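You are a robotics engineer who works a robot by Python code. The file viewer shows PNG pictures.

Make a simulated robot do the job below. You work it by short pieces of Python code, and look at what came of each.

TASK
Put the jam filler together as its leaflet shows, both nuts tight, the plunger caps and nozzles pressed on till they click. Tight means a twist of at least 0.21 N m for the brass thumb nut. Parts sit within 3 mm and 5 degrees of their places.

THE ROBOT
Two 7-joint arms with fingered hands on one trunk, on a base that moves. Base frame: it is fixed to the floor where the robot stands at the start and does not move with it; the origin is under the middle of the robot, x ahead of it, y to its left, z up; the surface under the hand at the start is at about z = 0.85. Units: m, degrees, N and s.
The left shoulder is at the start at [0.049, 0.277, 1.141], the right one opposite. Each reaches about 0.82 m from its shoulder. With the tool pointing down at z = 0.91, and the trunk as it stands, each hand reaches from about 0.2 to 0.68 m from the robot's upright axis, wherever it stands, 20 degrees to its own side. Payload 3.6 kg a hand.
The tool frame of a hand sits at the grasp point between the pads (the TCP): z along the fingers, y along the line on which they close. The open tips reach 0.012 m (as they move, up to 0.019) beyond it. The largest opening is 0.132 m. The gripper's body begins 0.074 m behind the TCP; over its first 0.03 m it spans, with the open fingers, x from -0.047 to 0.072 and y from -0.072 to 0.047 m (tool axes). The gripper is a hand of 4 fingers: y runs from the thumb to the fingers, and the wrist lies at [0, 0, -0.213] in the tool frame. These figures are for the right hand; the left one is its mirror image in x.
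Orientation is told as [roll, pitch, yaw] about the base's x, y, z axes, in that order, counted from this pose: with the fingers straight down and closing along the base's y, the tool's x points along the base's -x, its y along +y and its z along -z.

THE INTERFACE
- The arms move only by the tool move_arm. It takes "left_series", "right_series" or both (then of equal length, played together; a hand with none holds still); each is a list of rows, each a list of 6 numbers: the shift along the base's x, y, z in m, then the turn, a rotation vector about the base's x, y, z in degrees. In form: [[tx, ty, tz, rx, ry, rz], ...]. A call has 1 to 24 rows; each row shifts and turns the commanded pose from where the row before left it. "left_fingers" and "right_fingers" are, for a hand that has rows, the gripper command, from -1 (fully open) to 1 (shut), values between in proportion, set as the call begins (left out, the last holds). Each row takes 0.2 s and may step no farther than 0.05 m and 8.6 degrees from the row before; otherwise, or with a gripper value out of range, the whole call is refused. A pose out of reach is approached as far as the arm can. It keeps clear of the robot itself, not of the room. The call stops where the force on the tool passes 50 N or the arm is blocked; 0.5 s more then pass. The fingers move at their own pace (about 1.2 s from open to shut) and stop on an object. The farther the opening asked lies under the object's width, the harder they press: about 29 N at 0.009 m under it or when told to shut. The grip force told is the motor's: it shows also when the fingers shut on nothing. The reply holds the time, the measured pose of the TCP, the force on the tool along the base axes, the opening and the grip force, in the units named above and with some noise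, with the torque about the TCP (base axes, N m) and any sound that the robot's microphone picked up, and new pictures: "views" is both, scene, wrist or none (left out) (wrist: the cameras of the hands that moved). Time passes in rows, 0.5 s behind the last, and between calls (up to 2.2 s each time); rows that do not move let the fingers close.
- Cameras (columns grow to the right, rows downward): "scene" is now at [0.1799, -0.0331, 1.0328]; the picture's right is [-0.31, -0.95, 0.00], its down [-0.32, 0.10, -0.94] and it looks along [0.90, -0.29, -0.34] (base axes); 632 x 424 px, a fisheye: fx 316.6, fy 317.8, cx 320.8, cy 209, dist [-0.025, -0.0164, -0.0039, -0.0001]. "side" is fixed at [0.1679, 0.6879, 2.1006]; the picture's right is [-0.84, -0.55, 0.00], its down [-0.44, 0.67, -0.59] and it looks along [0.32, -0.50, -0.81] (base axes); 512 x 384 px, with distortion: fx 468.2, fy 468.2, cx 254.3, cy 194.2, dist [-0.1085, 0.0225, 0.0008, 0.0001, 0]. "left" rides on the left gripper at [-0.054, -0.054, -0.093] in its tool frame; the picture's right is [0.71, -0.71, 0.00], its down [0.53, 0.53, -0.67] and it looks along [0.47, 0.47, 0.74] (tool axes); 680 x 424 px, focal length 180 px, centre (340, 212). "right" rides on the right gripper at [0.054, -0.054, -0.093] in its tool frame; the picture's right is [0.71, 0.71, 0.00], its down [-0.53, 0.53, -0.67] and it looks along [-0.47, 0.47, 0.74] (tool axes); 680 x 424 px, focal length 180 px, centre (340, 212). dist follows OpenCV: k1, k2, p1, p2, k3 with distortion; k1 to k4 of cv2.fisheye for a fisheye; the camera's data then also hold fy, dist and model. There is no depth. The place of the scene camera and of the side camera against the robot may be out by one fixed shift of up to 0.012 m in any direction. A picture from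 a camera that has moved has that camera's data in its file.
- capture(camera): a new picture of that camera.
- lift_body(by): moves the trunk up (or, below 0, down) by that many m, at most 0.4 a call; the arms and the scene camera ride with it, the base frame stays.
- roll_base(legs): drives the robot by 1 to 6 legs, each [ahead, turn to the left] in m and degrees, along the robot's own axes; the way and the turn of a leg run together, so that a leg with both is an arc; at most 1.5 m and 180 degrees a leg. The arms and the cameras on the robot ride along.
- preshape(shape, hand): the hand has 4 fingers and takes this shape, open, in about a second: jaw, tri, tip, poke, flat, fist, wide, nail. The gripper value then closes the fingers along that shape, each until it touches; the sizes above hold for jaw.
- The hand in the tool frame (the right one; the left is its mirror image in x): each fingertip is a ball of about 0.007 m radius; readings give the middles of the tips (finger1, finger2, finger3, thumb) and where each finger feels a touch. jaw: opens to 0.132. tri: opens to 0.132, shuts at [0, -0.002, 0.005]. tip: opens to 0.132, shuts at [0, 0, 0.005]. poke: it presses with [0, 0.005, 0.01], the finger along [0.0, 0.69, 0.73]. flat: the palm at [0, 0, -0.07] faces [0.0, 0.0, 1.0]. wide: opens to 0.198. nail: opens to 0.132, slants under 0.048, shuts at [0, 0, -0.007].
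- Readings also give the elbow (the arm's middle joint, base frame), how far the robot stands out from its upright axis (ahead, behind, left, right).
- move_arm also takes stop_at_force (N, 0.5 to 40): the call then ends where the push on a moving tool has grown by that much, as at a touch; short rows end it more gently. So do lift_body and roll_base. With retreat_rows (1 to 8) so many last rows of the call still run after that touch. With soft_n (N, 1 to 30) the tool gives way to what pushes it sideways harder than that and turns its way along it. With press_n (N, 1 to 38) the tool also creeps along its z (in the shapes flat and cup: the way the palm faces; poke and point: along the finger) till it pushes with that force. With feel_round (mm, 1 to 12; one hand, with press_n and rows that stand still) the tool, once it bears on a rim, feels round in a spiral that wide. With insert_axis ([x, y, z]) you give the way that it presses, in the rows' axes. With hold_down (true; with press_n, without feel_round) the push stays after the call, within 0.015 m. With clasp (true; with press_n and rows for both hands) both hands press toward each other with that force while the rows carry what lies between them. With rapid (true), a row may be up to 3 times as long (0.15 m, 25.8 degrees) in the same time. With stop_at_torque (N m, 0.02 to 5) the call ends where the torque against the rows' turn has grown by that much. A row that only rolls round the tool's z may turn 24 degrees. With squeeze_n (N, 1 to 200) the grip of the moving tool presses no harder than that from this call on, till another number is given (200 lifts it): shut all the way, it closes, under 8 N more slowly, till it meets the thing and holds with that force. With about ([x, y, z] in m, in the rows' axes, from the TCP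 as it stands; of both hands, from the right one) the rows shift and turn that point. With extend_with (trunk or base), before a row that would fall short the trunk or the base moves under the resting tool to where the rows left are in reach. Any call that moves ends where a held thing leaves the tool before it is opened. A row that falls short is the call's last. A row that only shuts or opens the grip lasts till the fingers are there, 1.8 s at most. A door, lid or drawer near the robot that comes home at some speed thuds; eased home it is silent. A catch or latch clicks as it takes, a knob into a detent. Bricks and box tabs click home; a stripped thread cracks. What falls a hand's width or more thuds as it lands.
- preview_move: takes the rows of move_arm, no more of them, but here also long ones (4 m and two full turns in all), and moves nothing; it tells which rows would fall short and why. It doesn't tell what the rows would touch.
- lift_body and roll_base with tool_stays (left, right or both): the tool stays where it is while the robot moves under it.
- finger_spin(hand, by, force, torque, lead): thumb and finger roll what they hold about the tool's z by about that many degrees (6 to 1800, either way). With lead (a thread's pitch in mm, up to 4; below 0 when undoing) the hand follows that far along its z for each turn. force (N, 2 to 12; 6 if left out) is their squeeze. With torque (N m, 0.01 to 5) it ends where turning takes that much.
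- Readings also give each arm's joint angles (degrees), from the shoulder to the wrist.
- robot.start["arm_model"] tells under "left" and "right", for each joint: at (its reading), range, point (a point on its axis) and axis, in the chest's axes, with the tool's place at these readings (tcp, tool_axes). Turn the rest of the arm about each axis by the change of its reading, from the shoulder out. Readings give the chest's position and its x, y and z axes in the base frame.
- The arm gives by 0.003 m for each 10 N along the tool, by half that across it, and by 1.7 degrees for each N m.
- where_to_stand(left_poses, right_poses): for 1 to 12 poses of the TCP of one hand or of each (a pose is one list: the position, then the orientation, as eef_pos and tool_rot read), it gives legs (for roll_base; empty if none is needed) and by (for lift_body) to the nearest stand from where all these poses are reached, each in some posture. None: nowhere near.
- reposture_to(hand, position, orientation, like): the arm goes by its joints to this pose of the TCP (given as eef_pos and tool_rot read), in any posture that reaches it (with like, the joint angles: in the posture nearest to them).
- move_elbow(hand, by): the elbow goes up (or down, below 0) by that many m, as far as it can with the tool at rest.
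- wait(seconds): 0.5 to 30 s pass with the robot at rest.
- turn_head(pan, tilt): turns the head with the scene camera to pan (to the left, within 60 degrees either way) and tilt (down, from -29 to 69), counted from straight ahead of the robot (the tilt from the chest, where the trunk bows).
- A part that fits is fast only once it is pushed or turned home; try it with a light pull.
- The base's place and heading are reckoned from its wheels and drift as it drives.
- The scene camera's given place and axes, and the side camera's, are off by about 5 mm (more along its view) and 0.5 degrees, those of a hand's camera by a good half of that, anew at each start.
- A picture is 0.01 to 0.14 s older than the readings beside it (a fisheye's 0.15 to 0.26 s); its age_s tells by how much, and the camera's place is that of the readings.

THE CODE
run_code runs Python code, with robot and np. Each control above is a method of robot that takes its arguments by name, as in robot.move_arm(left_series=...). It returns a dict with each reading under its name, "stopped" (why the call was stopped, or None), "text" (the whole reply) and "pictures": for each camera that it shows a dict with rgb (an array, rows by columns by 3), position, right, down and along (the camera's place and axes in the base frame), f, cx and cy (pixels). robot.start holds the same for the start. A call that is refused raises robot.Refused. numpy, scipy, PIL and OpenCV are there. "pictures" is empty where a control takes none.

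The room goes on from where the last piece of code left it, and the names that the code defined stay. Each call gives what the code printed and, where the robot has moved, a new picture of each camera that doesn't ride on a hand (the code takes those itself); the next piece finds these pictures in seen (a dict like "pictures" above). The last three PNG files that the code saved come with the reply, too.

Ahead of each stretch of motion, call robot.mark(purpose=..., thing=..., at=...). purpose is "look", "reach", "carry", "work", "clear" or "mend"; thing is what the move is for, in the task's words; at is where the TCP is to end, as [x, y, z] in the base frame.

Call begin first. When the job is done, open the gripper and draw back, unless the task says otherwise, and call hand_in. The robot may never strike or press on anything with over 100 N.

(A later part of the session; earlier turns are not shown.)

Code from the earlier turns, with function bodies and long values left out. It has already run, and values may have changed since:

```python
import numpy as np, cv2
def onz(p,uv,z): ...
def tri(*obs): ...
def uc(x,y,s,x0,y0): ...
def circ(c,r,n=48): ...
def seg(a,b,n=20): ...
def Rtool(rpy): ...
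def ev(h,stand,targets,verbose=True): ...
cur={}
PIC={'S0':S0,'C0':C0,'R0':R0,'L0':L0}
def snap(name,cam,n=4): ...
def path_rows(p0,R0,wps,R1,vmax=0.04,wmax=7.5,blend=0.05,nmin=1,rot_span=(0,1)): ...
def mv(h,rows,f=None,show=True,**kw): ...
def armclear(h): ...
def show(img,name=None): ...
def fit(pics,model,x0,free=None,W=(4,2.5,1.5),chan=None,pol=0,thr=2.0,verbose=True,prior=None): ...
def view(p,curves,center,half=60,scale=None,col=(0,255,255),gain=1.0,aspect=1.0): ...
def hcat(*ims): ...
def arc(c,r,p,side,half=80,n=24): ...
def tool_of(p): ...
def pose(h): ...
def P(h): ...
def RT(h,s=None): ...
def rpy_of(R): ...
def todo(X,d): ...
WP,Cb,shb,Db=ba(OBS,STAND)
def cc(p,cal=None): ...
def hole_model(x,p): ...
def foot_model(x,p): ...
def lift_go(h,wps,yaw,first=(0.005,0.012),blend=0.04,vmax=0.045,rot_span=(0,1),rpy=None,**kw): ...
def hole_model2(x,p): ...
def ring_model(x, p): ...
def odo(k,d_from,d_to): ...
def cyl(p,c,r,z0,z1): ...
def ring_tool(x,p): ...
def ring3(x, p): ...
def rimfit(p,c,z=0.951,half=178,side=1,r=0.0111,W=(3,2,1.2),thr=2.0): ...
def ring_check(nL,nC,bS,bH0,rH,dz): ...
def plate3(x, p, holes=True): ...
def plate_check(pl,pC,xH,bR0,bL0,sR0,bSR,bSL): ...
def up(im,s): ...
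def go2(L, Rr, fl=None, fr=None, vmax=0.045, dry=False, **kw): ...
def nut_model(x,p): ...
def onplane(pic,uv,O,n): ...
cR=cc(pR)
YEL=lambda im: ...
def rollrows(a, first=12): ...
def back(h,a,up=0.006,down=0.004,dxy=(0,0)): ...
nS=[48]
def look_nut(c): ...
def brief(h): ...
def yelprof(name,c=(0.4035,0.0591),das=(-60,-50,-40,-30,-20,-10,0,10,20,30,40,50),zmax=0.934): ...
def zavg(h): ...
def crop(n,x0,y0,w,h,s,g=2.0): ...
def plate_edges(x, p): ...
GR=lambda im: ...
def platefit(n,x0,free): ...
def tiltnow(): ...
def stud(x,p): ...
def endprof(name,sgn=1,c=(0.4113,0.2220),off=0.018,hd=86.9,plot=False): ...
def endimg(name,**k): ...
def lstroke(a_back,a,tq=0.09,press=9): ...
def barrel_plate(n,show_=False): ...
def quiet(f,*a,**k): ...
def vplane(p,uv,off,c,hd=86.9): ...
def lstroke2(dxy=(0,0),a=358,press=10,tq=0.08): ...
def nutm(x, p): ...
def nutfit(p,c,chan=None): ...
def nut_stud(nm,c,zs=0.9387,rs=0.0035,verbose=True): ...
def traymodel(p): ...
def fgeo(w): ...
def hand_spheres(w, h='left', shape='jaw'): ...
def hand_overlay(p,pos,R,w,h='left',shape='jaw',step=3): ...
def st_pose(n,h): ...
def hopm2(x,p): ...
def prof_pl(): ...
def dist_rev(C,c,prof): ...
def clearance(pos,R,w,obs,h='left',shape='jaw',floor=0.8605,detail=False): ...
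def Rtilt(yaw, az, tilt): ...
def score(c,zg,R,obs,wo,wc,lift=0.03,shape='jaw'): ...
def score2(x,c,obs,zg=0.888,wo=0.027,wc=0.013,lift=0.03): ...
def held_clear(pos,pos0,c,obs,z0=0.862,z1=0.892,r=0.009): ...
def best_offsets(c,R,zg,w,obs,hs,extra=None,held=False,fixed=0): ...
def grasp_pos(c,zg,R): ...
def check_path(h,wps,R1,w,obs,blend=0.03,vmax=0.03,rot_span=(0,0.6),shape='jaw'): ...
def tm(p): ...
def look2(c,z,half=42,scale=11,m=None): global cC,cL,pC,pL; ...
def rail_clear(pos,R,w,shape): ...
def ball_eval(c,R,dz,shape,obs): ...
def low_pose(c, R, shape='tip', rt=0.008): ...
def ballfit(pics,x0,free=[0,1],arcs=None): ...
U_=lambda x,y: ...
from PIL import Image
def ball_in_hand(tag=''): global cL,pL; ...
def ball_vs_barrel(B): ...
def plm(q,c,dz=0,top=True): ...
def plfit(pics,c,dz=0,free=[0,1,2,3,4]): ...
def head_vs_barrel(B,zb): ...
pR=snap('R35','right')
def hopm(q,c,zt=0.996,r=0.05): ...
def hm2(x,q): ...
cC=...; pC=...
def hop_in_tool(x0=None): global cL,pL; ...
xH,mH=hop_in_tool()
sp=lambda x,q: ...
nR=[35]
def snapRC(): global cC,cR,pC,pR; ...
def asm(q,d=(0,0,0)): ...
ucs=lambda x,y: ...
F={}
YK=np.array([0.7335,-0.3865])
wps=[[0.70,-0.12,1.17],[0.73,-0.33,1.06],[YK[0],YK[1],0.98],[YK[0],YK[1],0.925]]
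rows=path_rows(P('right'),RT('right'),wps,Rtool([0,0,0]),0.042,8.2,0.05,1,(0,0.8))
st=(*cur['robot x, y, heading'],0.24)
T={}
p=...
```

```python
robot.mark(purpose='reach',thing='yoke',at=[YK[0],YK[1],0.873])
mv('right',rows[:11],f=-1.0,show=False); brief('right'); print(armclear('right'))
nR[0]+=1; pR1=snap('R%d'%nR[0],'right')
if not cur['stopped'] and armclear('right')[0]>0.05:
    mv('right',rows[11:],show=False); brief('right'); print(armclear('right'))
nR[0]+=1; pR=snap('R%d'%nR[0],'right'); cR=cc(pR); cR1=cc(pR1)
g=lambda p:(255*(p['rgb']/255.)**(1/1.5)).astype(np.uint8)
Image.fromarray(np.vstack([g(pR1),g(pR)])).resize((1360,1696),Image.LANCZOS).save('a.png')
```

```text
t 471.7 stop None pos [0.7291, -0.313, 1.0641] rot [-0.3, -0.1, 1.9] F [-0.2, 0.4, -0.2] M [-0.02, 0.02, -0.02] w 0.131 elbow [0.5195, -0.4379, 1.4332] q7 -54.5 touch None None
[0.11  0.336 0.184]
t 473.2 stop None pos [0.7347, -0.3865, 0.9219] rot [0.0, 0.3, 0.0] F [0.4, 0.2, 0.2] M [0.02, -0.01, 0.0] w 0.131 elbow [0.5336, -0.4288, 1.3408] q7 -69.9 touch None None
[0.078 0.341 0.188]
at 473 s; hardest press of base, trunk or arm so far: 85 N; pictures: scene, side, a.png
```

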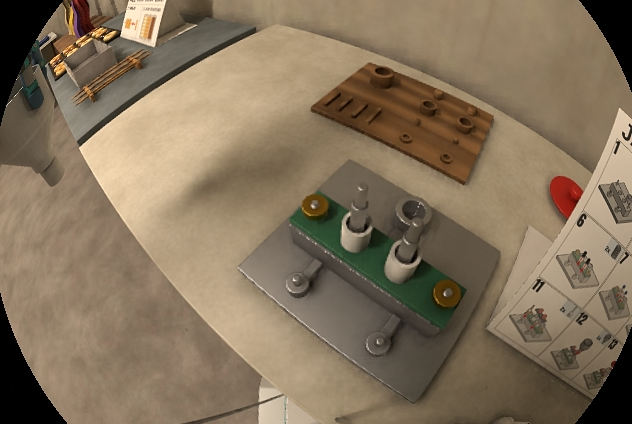

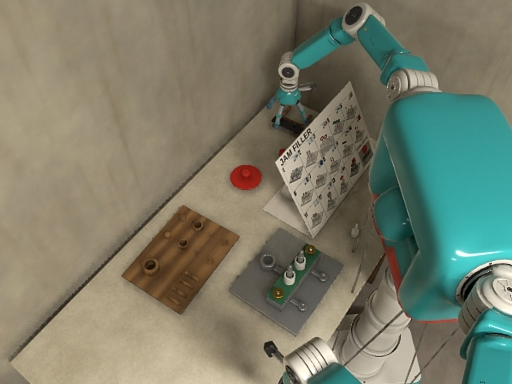

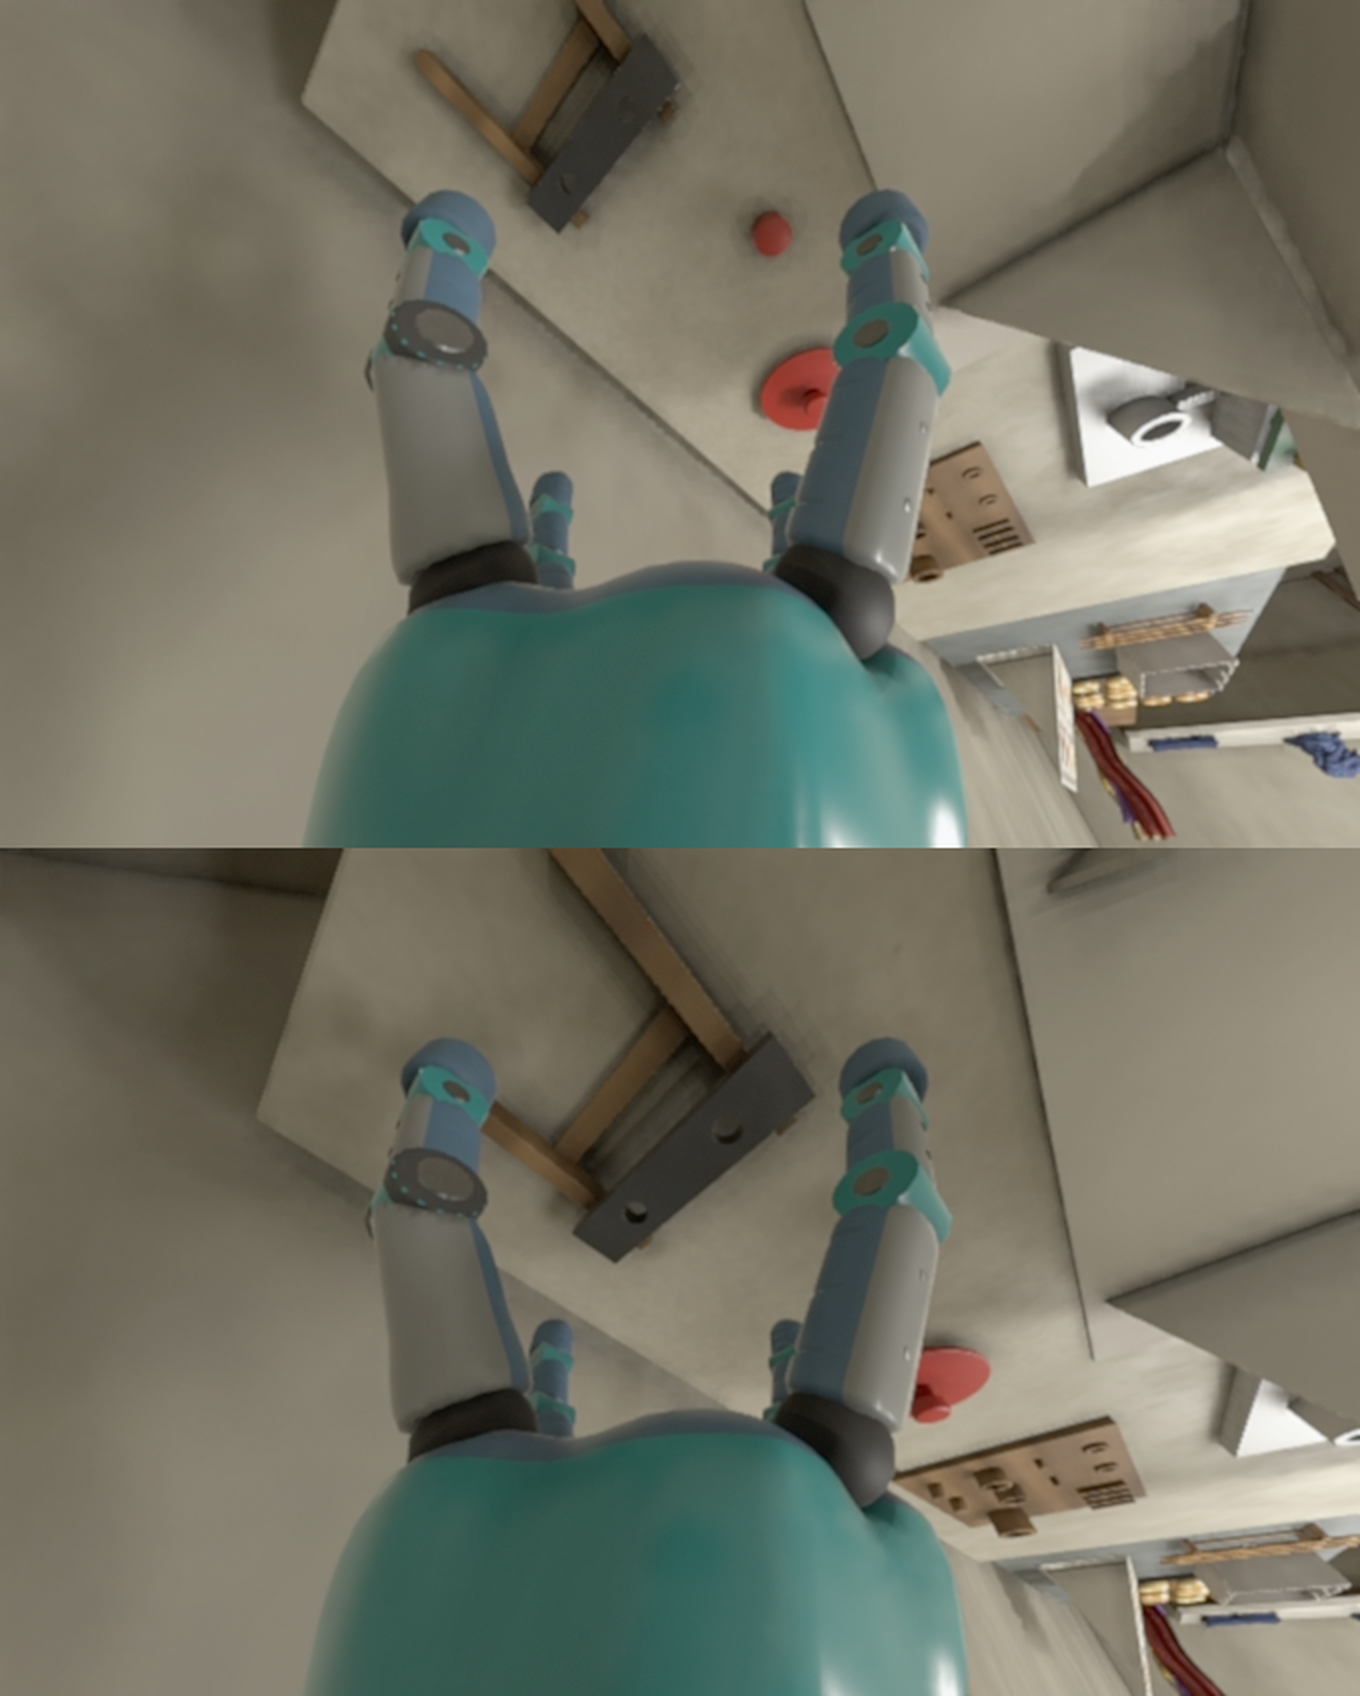

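```python
def yoke_pts(x):
    c=np.array(x[:3]); a=np.array([np.cos(x[3]),np.sin(x[3]),0]); b=np.array([-a[1],a[0],0]); return c,a,b
def yoke_m(x,q):
    c,a,b=yoke_pts(x); L,W_,T,hs,hr=x[4:9]; dz=np.array([0,0,T]); cam=np.array(q['position']); out=[]
    for u,v,l,w in ((a,b,L,W_),(b,a,W_,L)):
        for s in (1,-1):
            e=c+s*u*l/2; vis=np.dot(cam-e,s*u)>0
            z=dz if vis else 0*dz
            out.append(seg(e-v*w*0.45-z,e+v*w*0.45-z,int(8+w*200)))
    for s in (1,-1): out.append(circ(c+s*a*hs/2,hr,24))
    return out
x0=[YK[0],YK[1],0.872,0,0.118,0.026,0.006,0.056,0.005]
show(hcat(view(cR1,yoke_m(x0,cR1),[*YK,0.87],half=65,scale=7,gain=2.2),view(cR,yoke_m(x0,cR),[*YK,0.87],half=75,scale=6,gain=2.2)))
```

```text
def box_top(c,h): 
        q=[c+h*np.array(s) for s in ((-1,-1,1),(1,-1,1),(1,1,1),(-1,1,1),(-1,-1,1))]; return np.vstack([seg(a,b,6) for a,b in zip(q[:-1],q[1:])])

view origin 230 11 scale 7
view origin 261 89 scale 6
at 473 s; hardest press of base, trunk or arm so far: 85 N; pictures: v185.png
```

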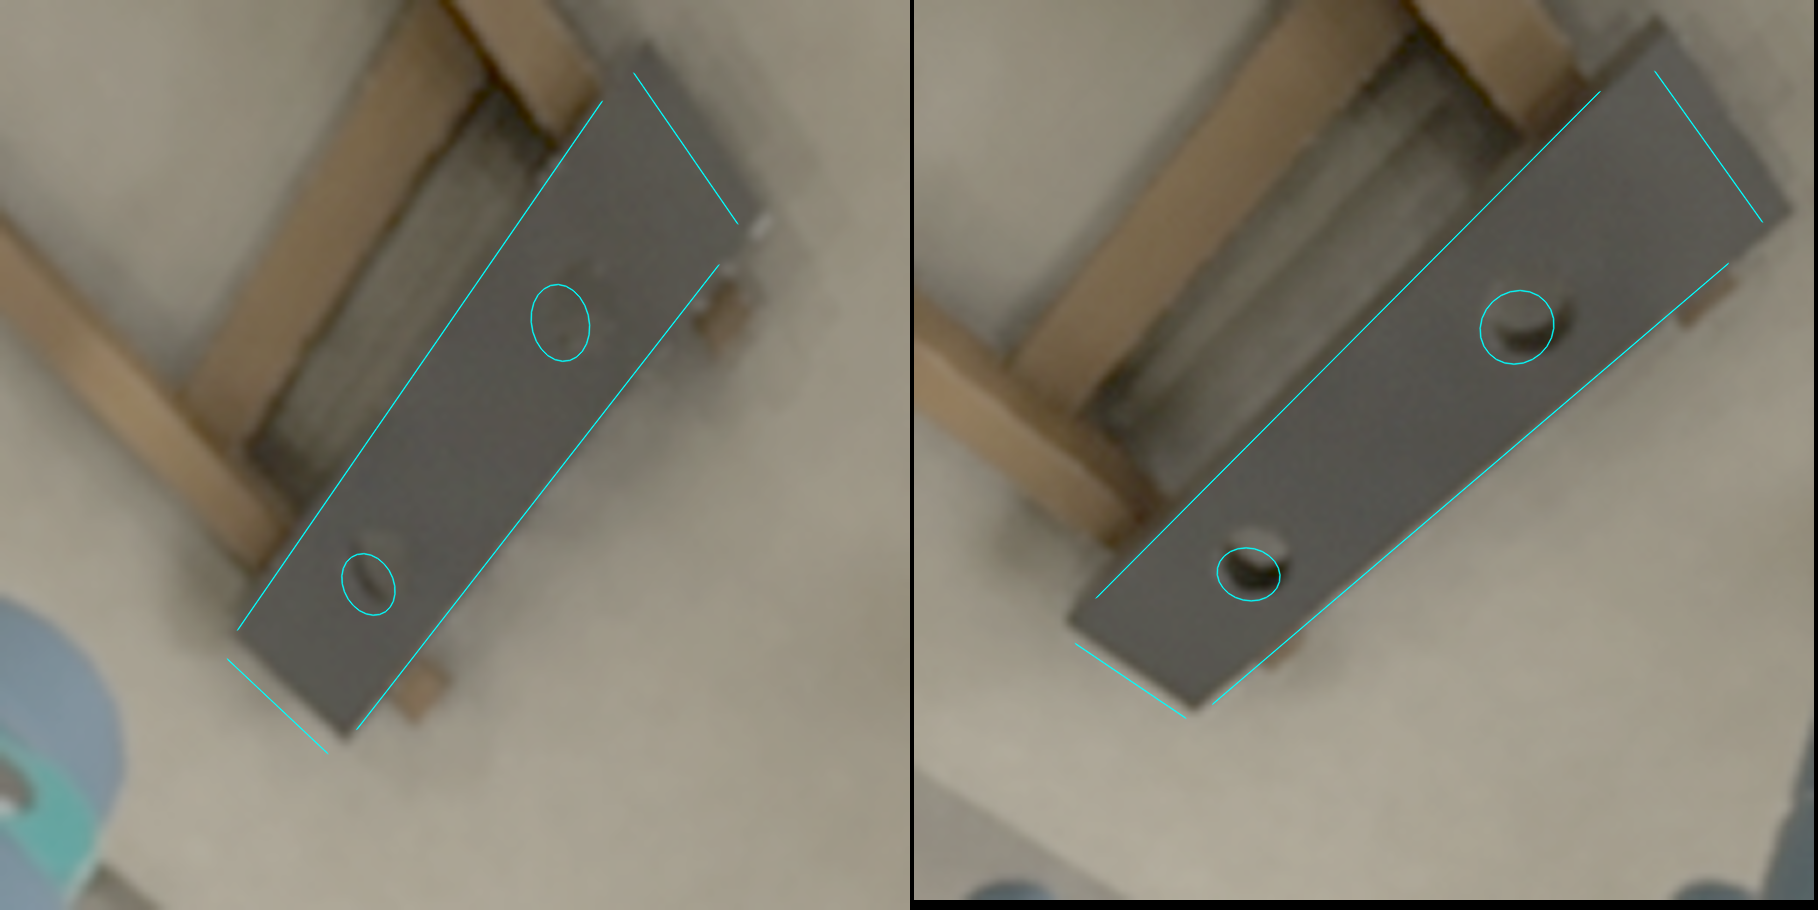

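```python
x0=[YK[0]-0.003,YK[1]-0.001,0.872,0,0.118,0.026,0.006,0.0555,0.0052]
xy1=fit([cR1,cR],yoke_m,x0,free=[0,1,2,3,4,5,6,8],W=(4,2.5,1.5),thr=1.5)
xy2=fit([cR],yoke_m,xy1,free=[0,1,2,3,4,5,6,8],W=(2.5,1.5),thr=1.5)
show(hcat(view(cR1,yoke_m(xy1,cR1),[*YK,0.87],half=65,scale=7,gain=2.2),view(cR,yoke_m(xy2,cR),[*YK,0.87],half=75,scale=6,gain=2.2)))
print(tool_of(pR)[0],rpy_of(tool_of(pR)[1]))
c2=onz(cR1,np.array([771,233])/2,0.865); print('cap2',c2)
```

```text
Traceback (most recent call last):
  File "code235", line 2, in <module>
    xy1=fit([cR1,cR],yoke_m,x0,free=[0,1,2,3,4,5,6,8],W=(4,2.5,1.5),thr=1.5)
  File "code16", line 28, in fit
    s=least_squares(res,x[free],loss='cauchy',f_scale=0.5,x_scale=1e-3); x[free]=s.x
  File "code16", line 25, in res
    for X,(q,n,g) in zip(model(y,p),e): out.append(((proj(p,X)-q)*n).sum(1)[g>thr])
                                                     ~~~~~~~~~^~
ValueError: operands could not be broadcast together with shapes (14,2) (13,2)
at 473 s; hardest press of base, trunk or arm so far: 85 N; pictures: none, as the robot has not moved
```

```python
def yoke_m(x,q):
    c,a,b=yoke_pts(x); L,W_,T,hs,hr=x[4:9]; dz=np.array([0,0,T]); cam=np.array(q['position']); out=[]
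    for u,v,l,w,n in ((a,b,L,W_,12),(b,a,W_,L,30)):
        for s in (1,-1):
            e=c+s*u*l/2; vis=np.dot(cam-e,s*u)>0
            z=dz if vis else 0*dz
            out.append(seg(e-v*w*0.42-z,e+v*w*0.42-z,n))
    for s in (1,-1): out.append(circ(c+s*a*hs/2,hr,24))
    return out
xy1=fit([cR1,cR],yoke_m,x0,free=[0,1,2,3,4,5,6,8],W=(4,2.5,1.5),thr=1.5)
xy2=fit([cR],yoke_m,xy1,free=[0,1,2,3,4,5,6,8],W=(2.5,1.5),thr=1.5)
show(hcat(view(cR1,yoke_m(xy1,cR1),[*YK,0.87],half=65,scale=7,gain=2.2),view(cR,yoke_m(xy2,cR),[*YK,0.87],half=75,scale=6,gain=2.2)))
print(tool_of(pR)[0],rpy_of(tool_of(pR)[1]))
c2=onz(cR1,np.array([771,233])/2,0.865); print('cap2',c2)
```

```text
fit [ 0.7309 -0.3875  0.8706 -0.0061  0.1211  0.0293  0.0036  0.0555  0.0048] n 239 mad 0.22
fit [ 0.7301 -0.3894  0.873  -0.0061  0.119   0.031  -0.0047  0.0555  0.0044] n 124 mad 0.14
view origin 230 11 scale 7
view origin 261 89 scale 6
[ 0.7343 -0.3877  0.9225] [-0.0179  0.3205  0.0112]
cap2 [ 0.6749 -0.2666  0.865 ]
at 473 s; hardest press of base, trunk or arm so far: 85 N; pictures: v186.png
```

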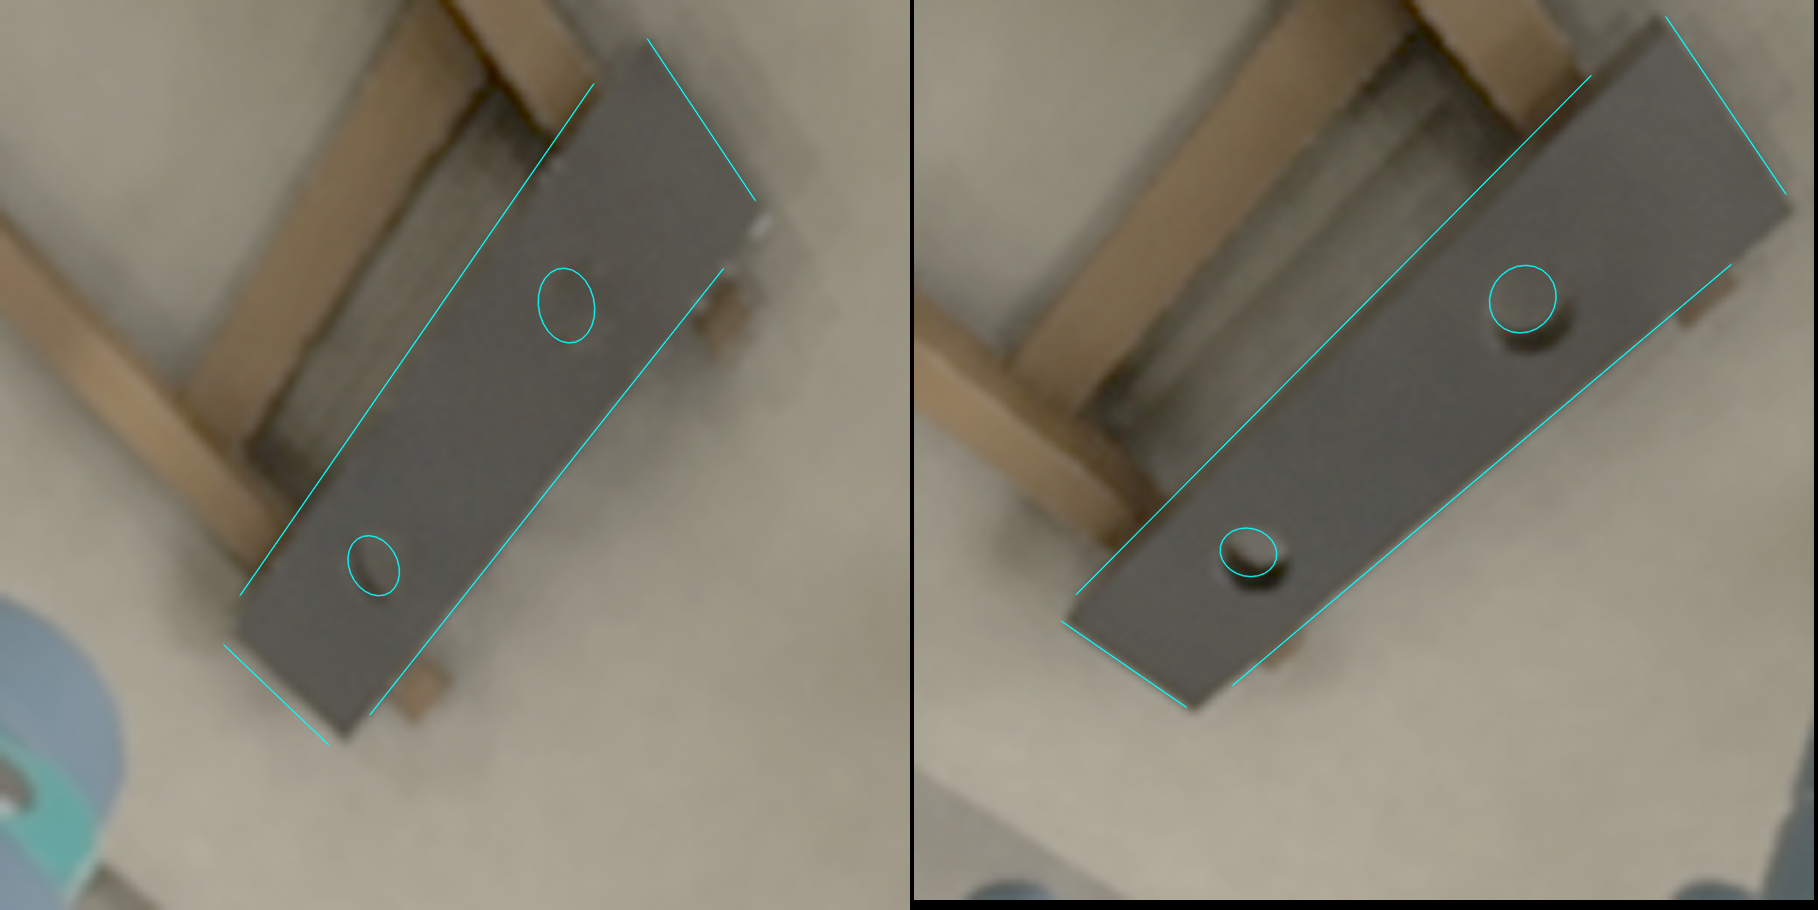

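```python
def yoke_m(x,q,holes=True):
    c,a,b=yoke_pts(x); L,W_,T,hs,hr=x[4:9]; dz=np.array([0,0,T]); cam=np.array(q['position']); out=[]
    for u,v,l,w,n in ((a,b,L,W_,12),(b,a,W_,L,30)):
        for s in (1,-1):
            e=c+s*u*l/2; vis=np.dot(cam-e,s*u)>0
            z=dz if vis else 0*dz
            out.append(seg(e-v*w*0.42-z,e+v*w*0.42-z,n))
    if holes and q is not cR1:
        for s in (1,-1): out+=[arc(c+s*a*hs/2,hr,q,-1,75,20),arc(c+s*a*hs/2-dz,hr,q,-1,55,14)]
    return out
x0=[0.731,-0.3868,0.8715,-0.006,0.120,0.028,0.006,0.0555,0.0054]
xy1=fit([cR1,cR],yoke_m,x0,free=[0,1,2,3,4,5,6,8],W=(2,1.5,1.2),thr=1.5)
xy2=fit([cR],yoke_m,xy1,free=[0,1,2,3,4,5,6,8],W=(1.5,1.2),thr=1.5)
show(hcat(view(cR1,yoke_m(xy1,cR1),[*YK,0.87],half=65,scale=7,gain=2.2),view(cR,yoke_m(xy2,cR),[*YK,0.87],half=75,scale=6,gain=2.2)))
```

```text
fit [ 0.7303 -0.3873  0.8721 -0.0059  0.1197  0.028   0.0088  0.0555  0.0061] n 236 mad 0.21
fit [ 0.7302 -0.3876  0.8728 -0.0069  0.1192  0.0277  0.0089  0.0555  0.006 ] n 152 mad 0.18
view origin 230 11 scale 7
view origin 261 89 scale 6
at 473 s; hardest press of base, trunk or arm so far: 85 N; pictures: v187.png
```

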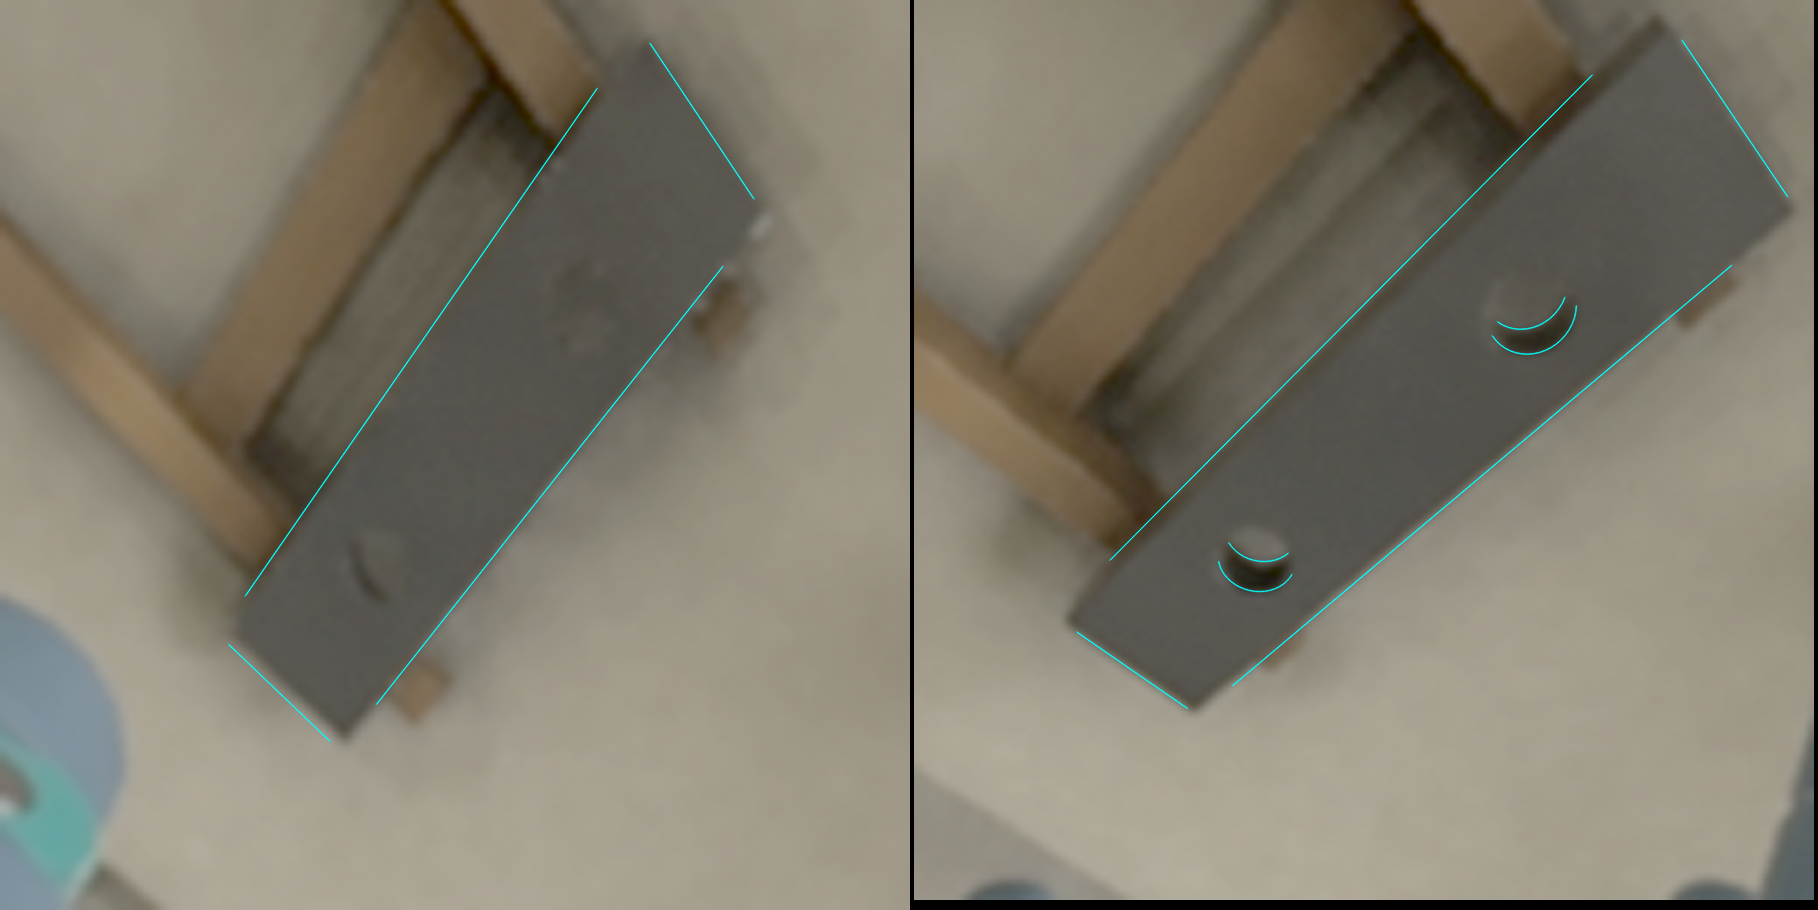

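```python
u1=lambda x,y:uc(x,y,7,230,11); u2=lambda x,y:uc(x-914,y,6,261,89)
for a,b in (((490,85),(1420,35)),((245,440),(1080,410)),((178,398),(1003,362))):
    print(tri((cR1,u1(*a)),(cR,u2(*b))))
def bar(x,q): return [seg([0.70,x[0],x[2]],[0.76,x[0],x[2]],25),seg([0.70,x[1],x[2]],[0.76,x[1],x[2]],25)]
for z in (0.855,0.858,0.861,0.864):
    print(z,[np.round(onz(c_,u_(*uv),z)[1],4) for c_,u_,uv in ((cR1,u1,(370,255)),(cR,u2,(1250,215)),(cR1,u1,(295,190)),(cR,u2,(1160,170)))])
```

```text
(array([ 0.6937, -0.4167,  0.8466]), [0.0001, 0.0001])
(array([ 0.7657, -0.4185,  0.854 ]), [0.0013, 0.0013])
(array([ 0.7706, -0.4313,  0.8491]), [0.0009, 0.0009])
0.855 [np.float64(-0.4166), np.float64(-0.4191), np.float64(-0.4303), np.float64(-0.4316)]
0.858 [np.float64(-0.4161), np.float64(-0.4195), np.float64(-0.4297), np.float64(-0.4318)]
0.861 [np.float64(-0.4156), np.float64(-0.4199), np.float64(-0.429), np.float64(-0.4319)]
0.864 [np.float64(-0.4151), np.float64(-0.4203), np.float64(-0.4284), np.float64(-0.4321)]
at 473 s; hardest press of base, trunk or arm so far: 85 N; pictures: none, as the robot has not moved
```

```python
mv('right',[[-0.003,0.0002,-0.018,0,-0.3,-0.4],[-0.0011,0,-0.014]],show=False)
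mv('right',[[0,0,-0.005]]*3+[[0,0,-0.002]],show=False,stop_at_force=3); brief('right'); print(armclear('right'))
nR[0]+=1; pR=snap('R%d'%nR[0],'right'); cR=cc(pR)
xy3=fit([cR],yoke_m,xy2,free=[0,1,2,3],W=(3,2,1.2),thr=1.5)
p,R=tool_of(pR); print(p,'yoke top centre in tool',R.T@(xy3[:3]-p),np.degrees(xy3[3])-rpy_of(R)[2])
show(view(cR,yoke_m(xy3,cR),xy3[:3],half=110,scale=5,gain=2.2,aspect=1.4))
```

```text
t 475.4 stop None pos [0.7308, -0.3862, 0.8742] rot [-0.2, -0.4, -0.4] F [0.1, 0.6, -1.0] M [0.0, 0.02, 0.03] w 0.131 elbow [0.5355, -0.4198, 1.3015] q7 -70.4 touch None None
[0.047 0.335 0.197]
fit [ 0.7306 -0.3869  0.8723 -0.0111  0.1192  0.0277  0.0089  0.0555  0.006 ] n 143 mad 0.19
[ 0.7312 -0.3863  0.8741] yoke top centre in tool [ 0.0006 -0.0006  0.0018] -0.2520318395489724
view origin 180 87 scale 5
at 475 s; hardest press of base, trunk or arm so far: 85 N; pictures: scene, side, v188.png
```

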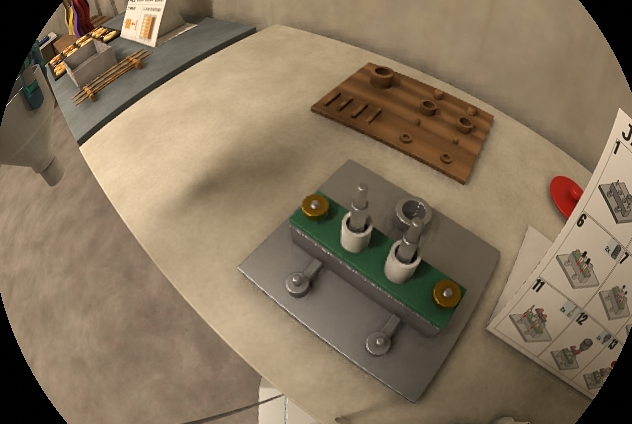

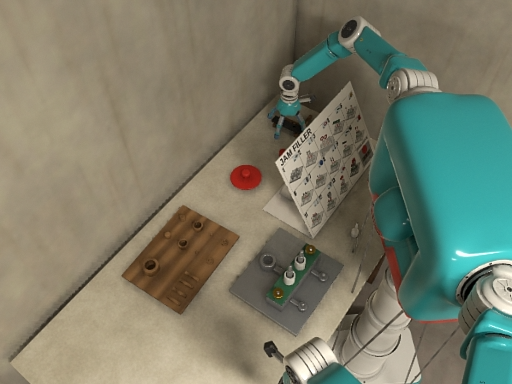

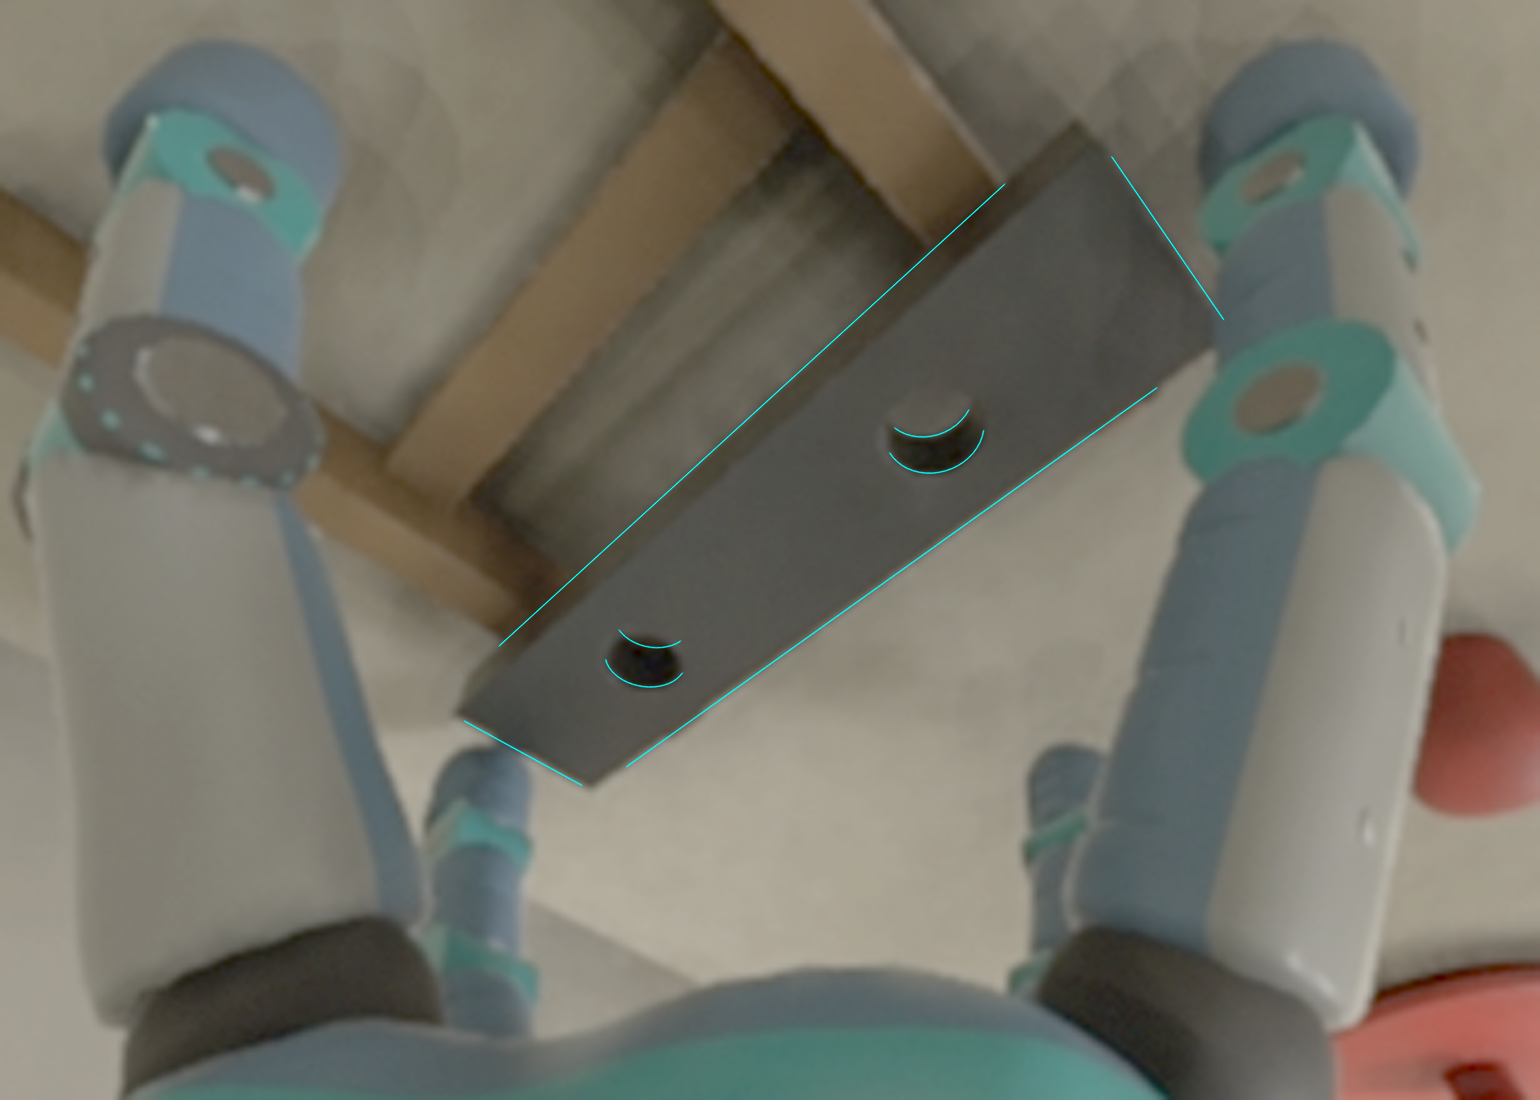

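```python
mv('right',[[-0.0004,-0.0004,-0.001]]+[[0,0,0]]*5,f=1.0,show=False,squeeze_n=12); brief('right'); print(cur['right_fingertips'],cur['right_grip_force'])
nR[0]+=1; pR=snap('R%d'%nR[0],'right'); cR=cc(pR)
xy4=fit([cR],yoke_m,xy3,free=[0,1,2,3],W=(3,2,1.2),thr=1.5)
p,R=tool_of(pR); print(p,'yoke top centre in tool',R.T@(xy4[:3]-p),np.degrees(xy4[3])-rpy_of(R)[2])
show(view(cR,yoke_m(xy4,cR),xy4[:3],half=110,scale=5,gain=2.2,aspect=1.4))
```

```text
t 477.1 stop None pos [0.7298, -0.3849, 0.8739] rot [-0.2, -0.4, -0.4] F [0.5, -0.4, 1.2] M [-0.01, 0.03, -0.01] w 0.1115 elbow [0.5335, -0.4236, 1.3026] q7 -70.4 touch None None
[[0.0671, 0.0005, 0.0053], [0.0008, 0.0544, 0.0056], [-0.067, -0.0008, 0.0043], [-0.0009, -0.0583, 0.0058]] 0.0
fit [ 0.7307 -0.387   0.8729 -0.0104  0.1192  0.0277  0.0089  0.0555  0.006 ] n 146 mad 0.19
[ 0.7301 -0.3865  0.8738] yoke top centre in tool [-0.0007 -0.0004  0.0008] -0.13946002743467723
view origin 179 89 scale 5
at 477 s; hardest press of base, trunk or arm so far: 85 N; pictures: scene, side, v189.png
```

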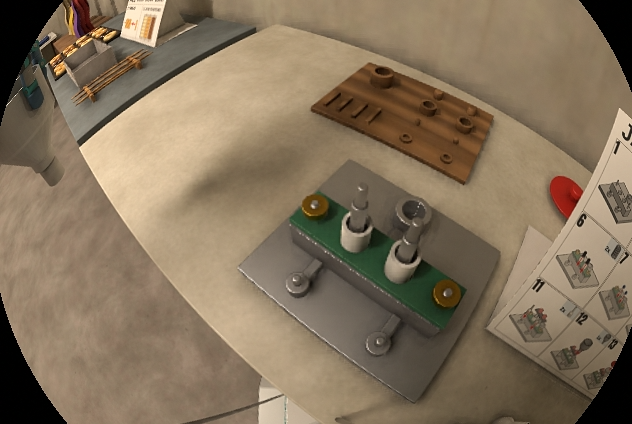

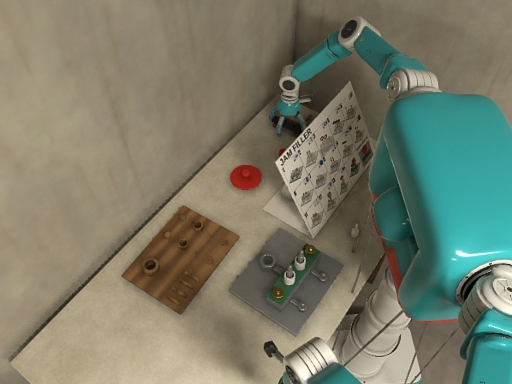

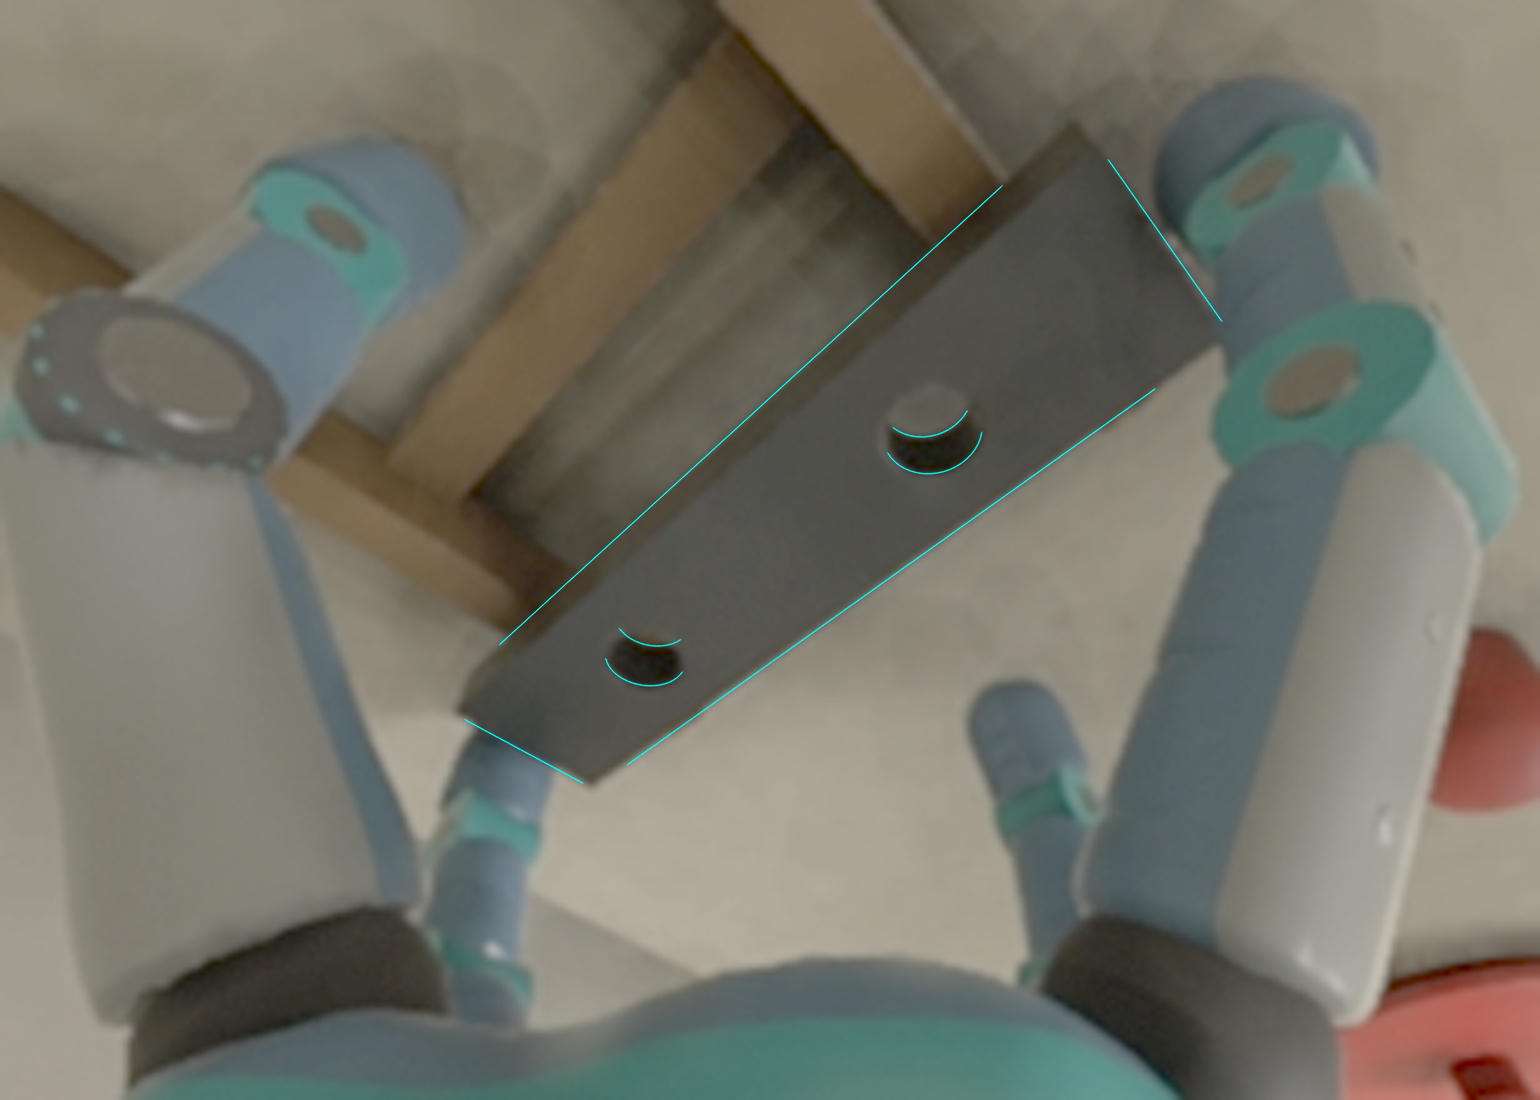

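```python
mv('right',[[0,0,0]]*3,show=False); brief('right'); print(cur['right_fingertips'],cur['right_grip_force'])
nR[0]+=1; pR=snap('R%d'%nR[0],'right'); cR=cc(pR)
show(view(cR,[],xy4[:3],half=110,scale=4,gain=2.2,aspect=1.4))
```

```text
t 480.4 stop None pos [0.7298, -0.3849, 0.8739] rot [-0.2, -0.4, -0.4] F [0.0, 0.2, -0.7] M [0.03, -0.01, 0.01] w 0.0886 elbow [0.5335, -0.4236, 1.3026] q7 -70.4 touch None None
[[0.0671, 0.0005, 0.0053], [0.0, 0.0064, 0.0058], [-0.067, -0.0008, 0.0043], [-0.0001, -0.0622, 0.0051]] 2.1
view origin 179 89 scale 4
at 481 s; hardest press of base, trunk or arm so far: 85 N; pictures: scene, side, v190.png
```

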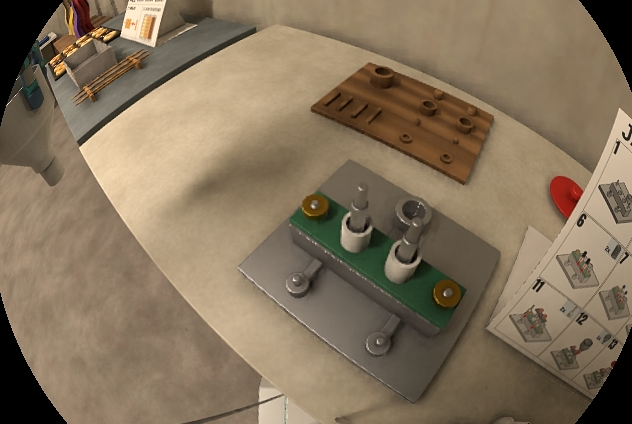

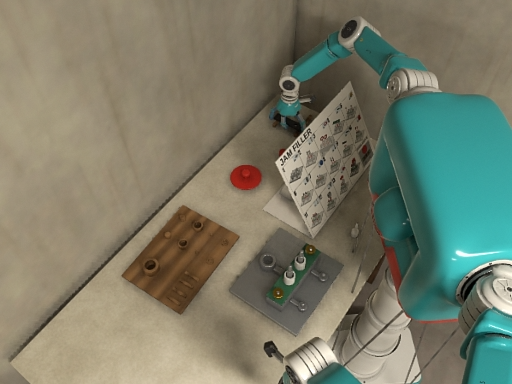

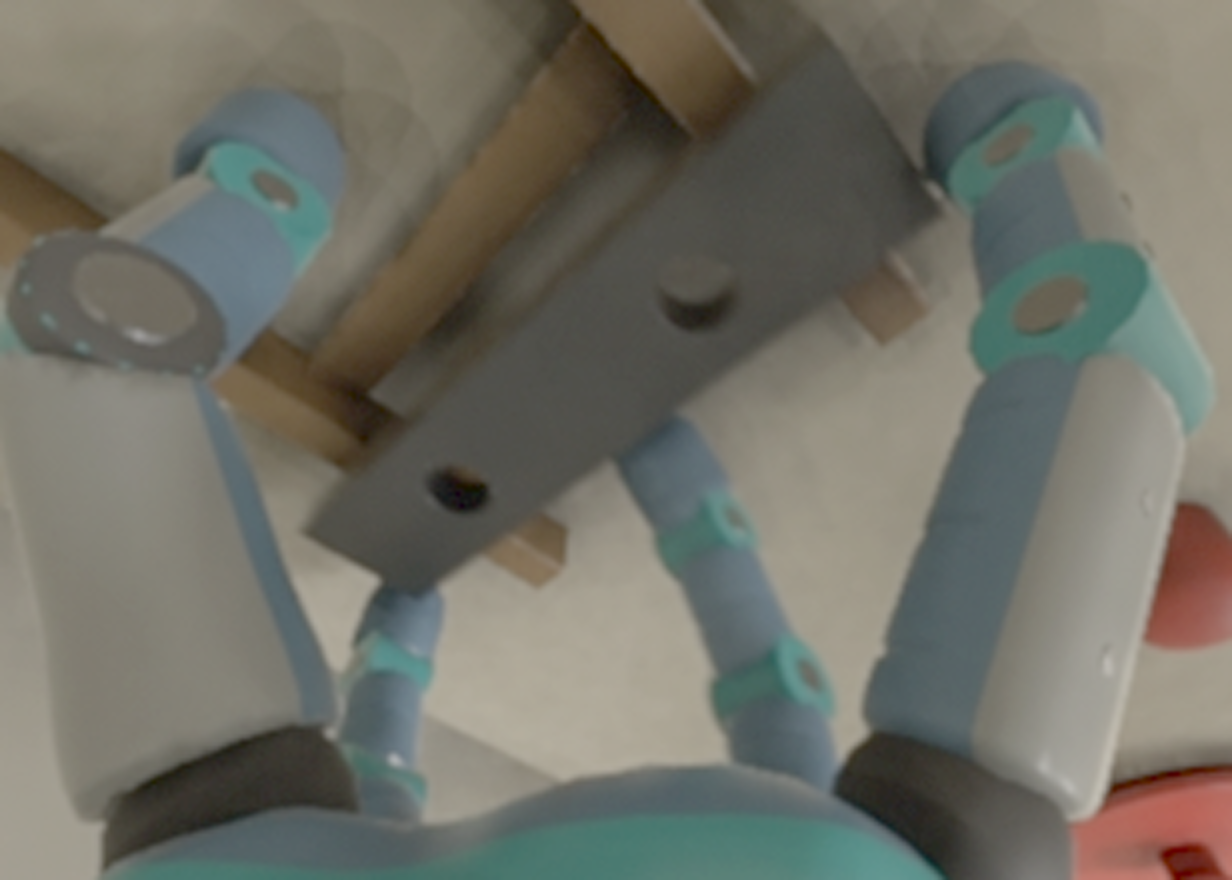

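```python
x_=xy4.copy(); x_[1]-=0.0145
xy5=fit([cR],yoke_m,x_,free=[0,1,3],W=(5,3,2,1.2),thr=1.5)
p,R=tool_of(pR); print(p,'yoke top centre in tool',R.T@(xy5[:3]-p),np.degrees(xy5[3])-rpy_of(R)[2])
pRh=PIC['R%d'%(nR[0]-3)]; cRh=cc(pRh); print(tool_of(pRh)[0])
for uv in ((1050,40),(1105,452),(1093,510),(998,2)): print(uv,np.round(onz(cRh,np.array(uv)/2,0.852),3))
show(view(cR,yoke_m(xy5,cR),[340,212],half=212,scale=2,gain=2.0,aspect=1.6))
```

```text
fit [ 0.7302 -0.3993  0.8729 -0.0402  0.1192  0.0277  0.0089  0.0555  0.006 ] n 141 mad 0.19
[ 0.7301 -0.3865  0.8737] yoke top centre in tool [-0.0002 -0.0128  0.0009] -1.8455048343824572
[ 0.7343 -0.3877  0.9225]
(1050, 40) [ 0.584 -0.366  0.852]
(1105, 452) [ 0.598 -0.111  0.852]
(1093, 510) [ 0.614 -0.032  0.852]
(998, 2) [ 0.593 -0.386  0.852]
view origin 1 0 scale 2
at 481 s; hardest press of base, trunk or arm so far: 85 N; pictures: v191.png
```

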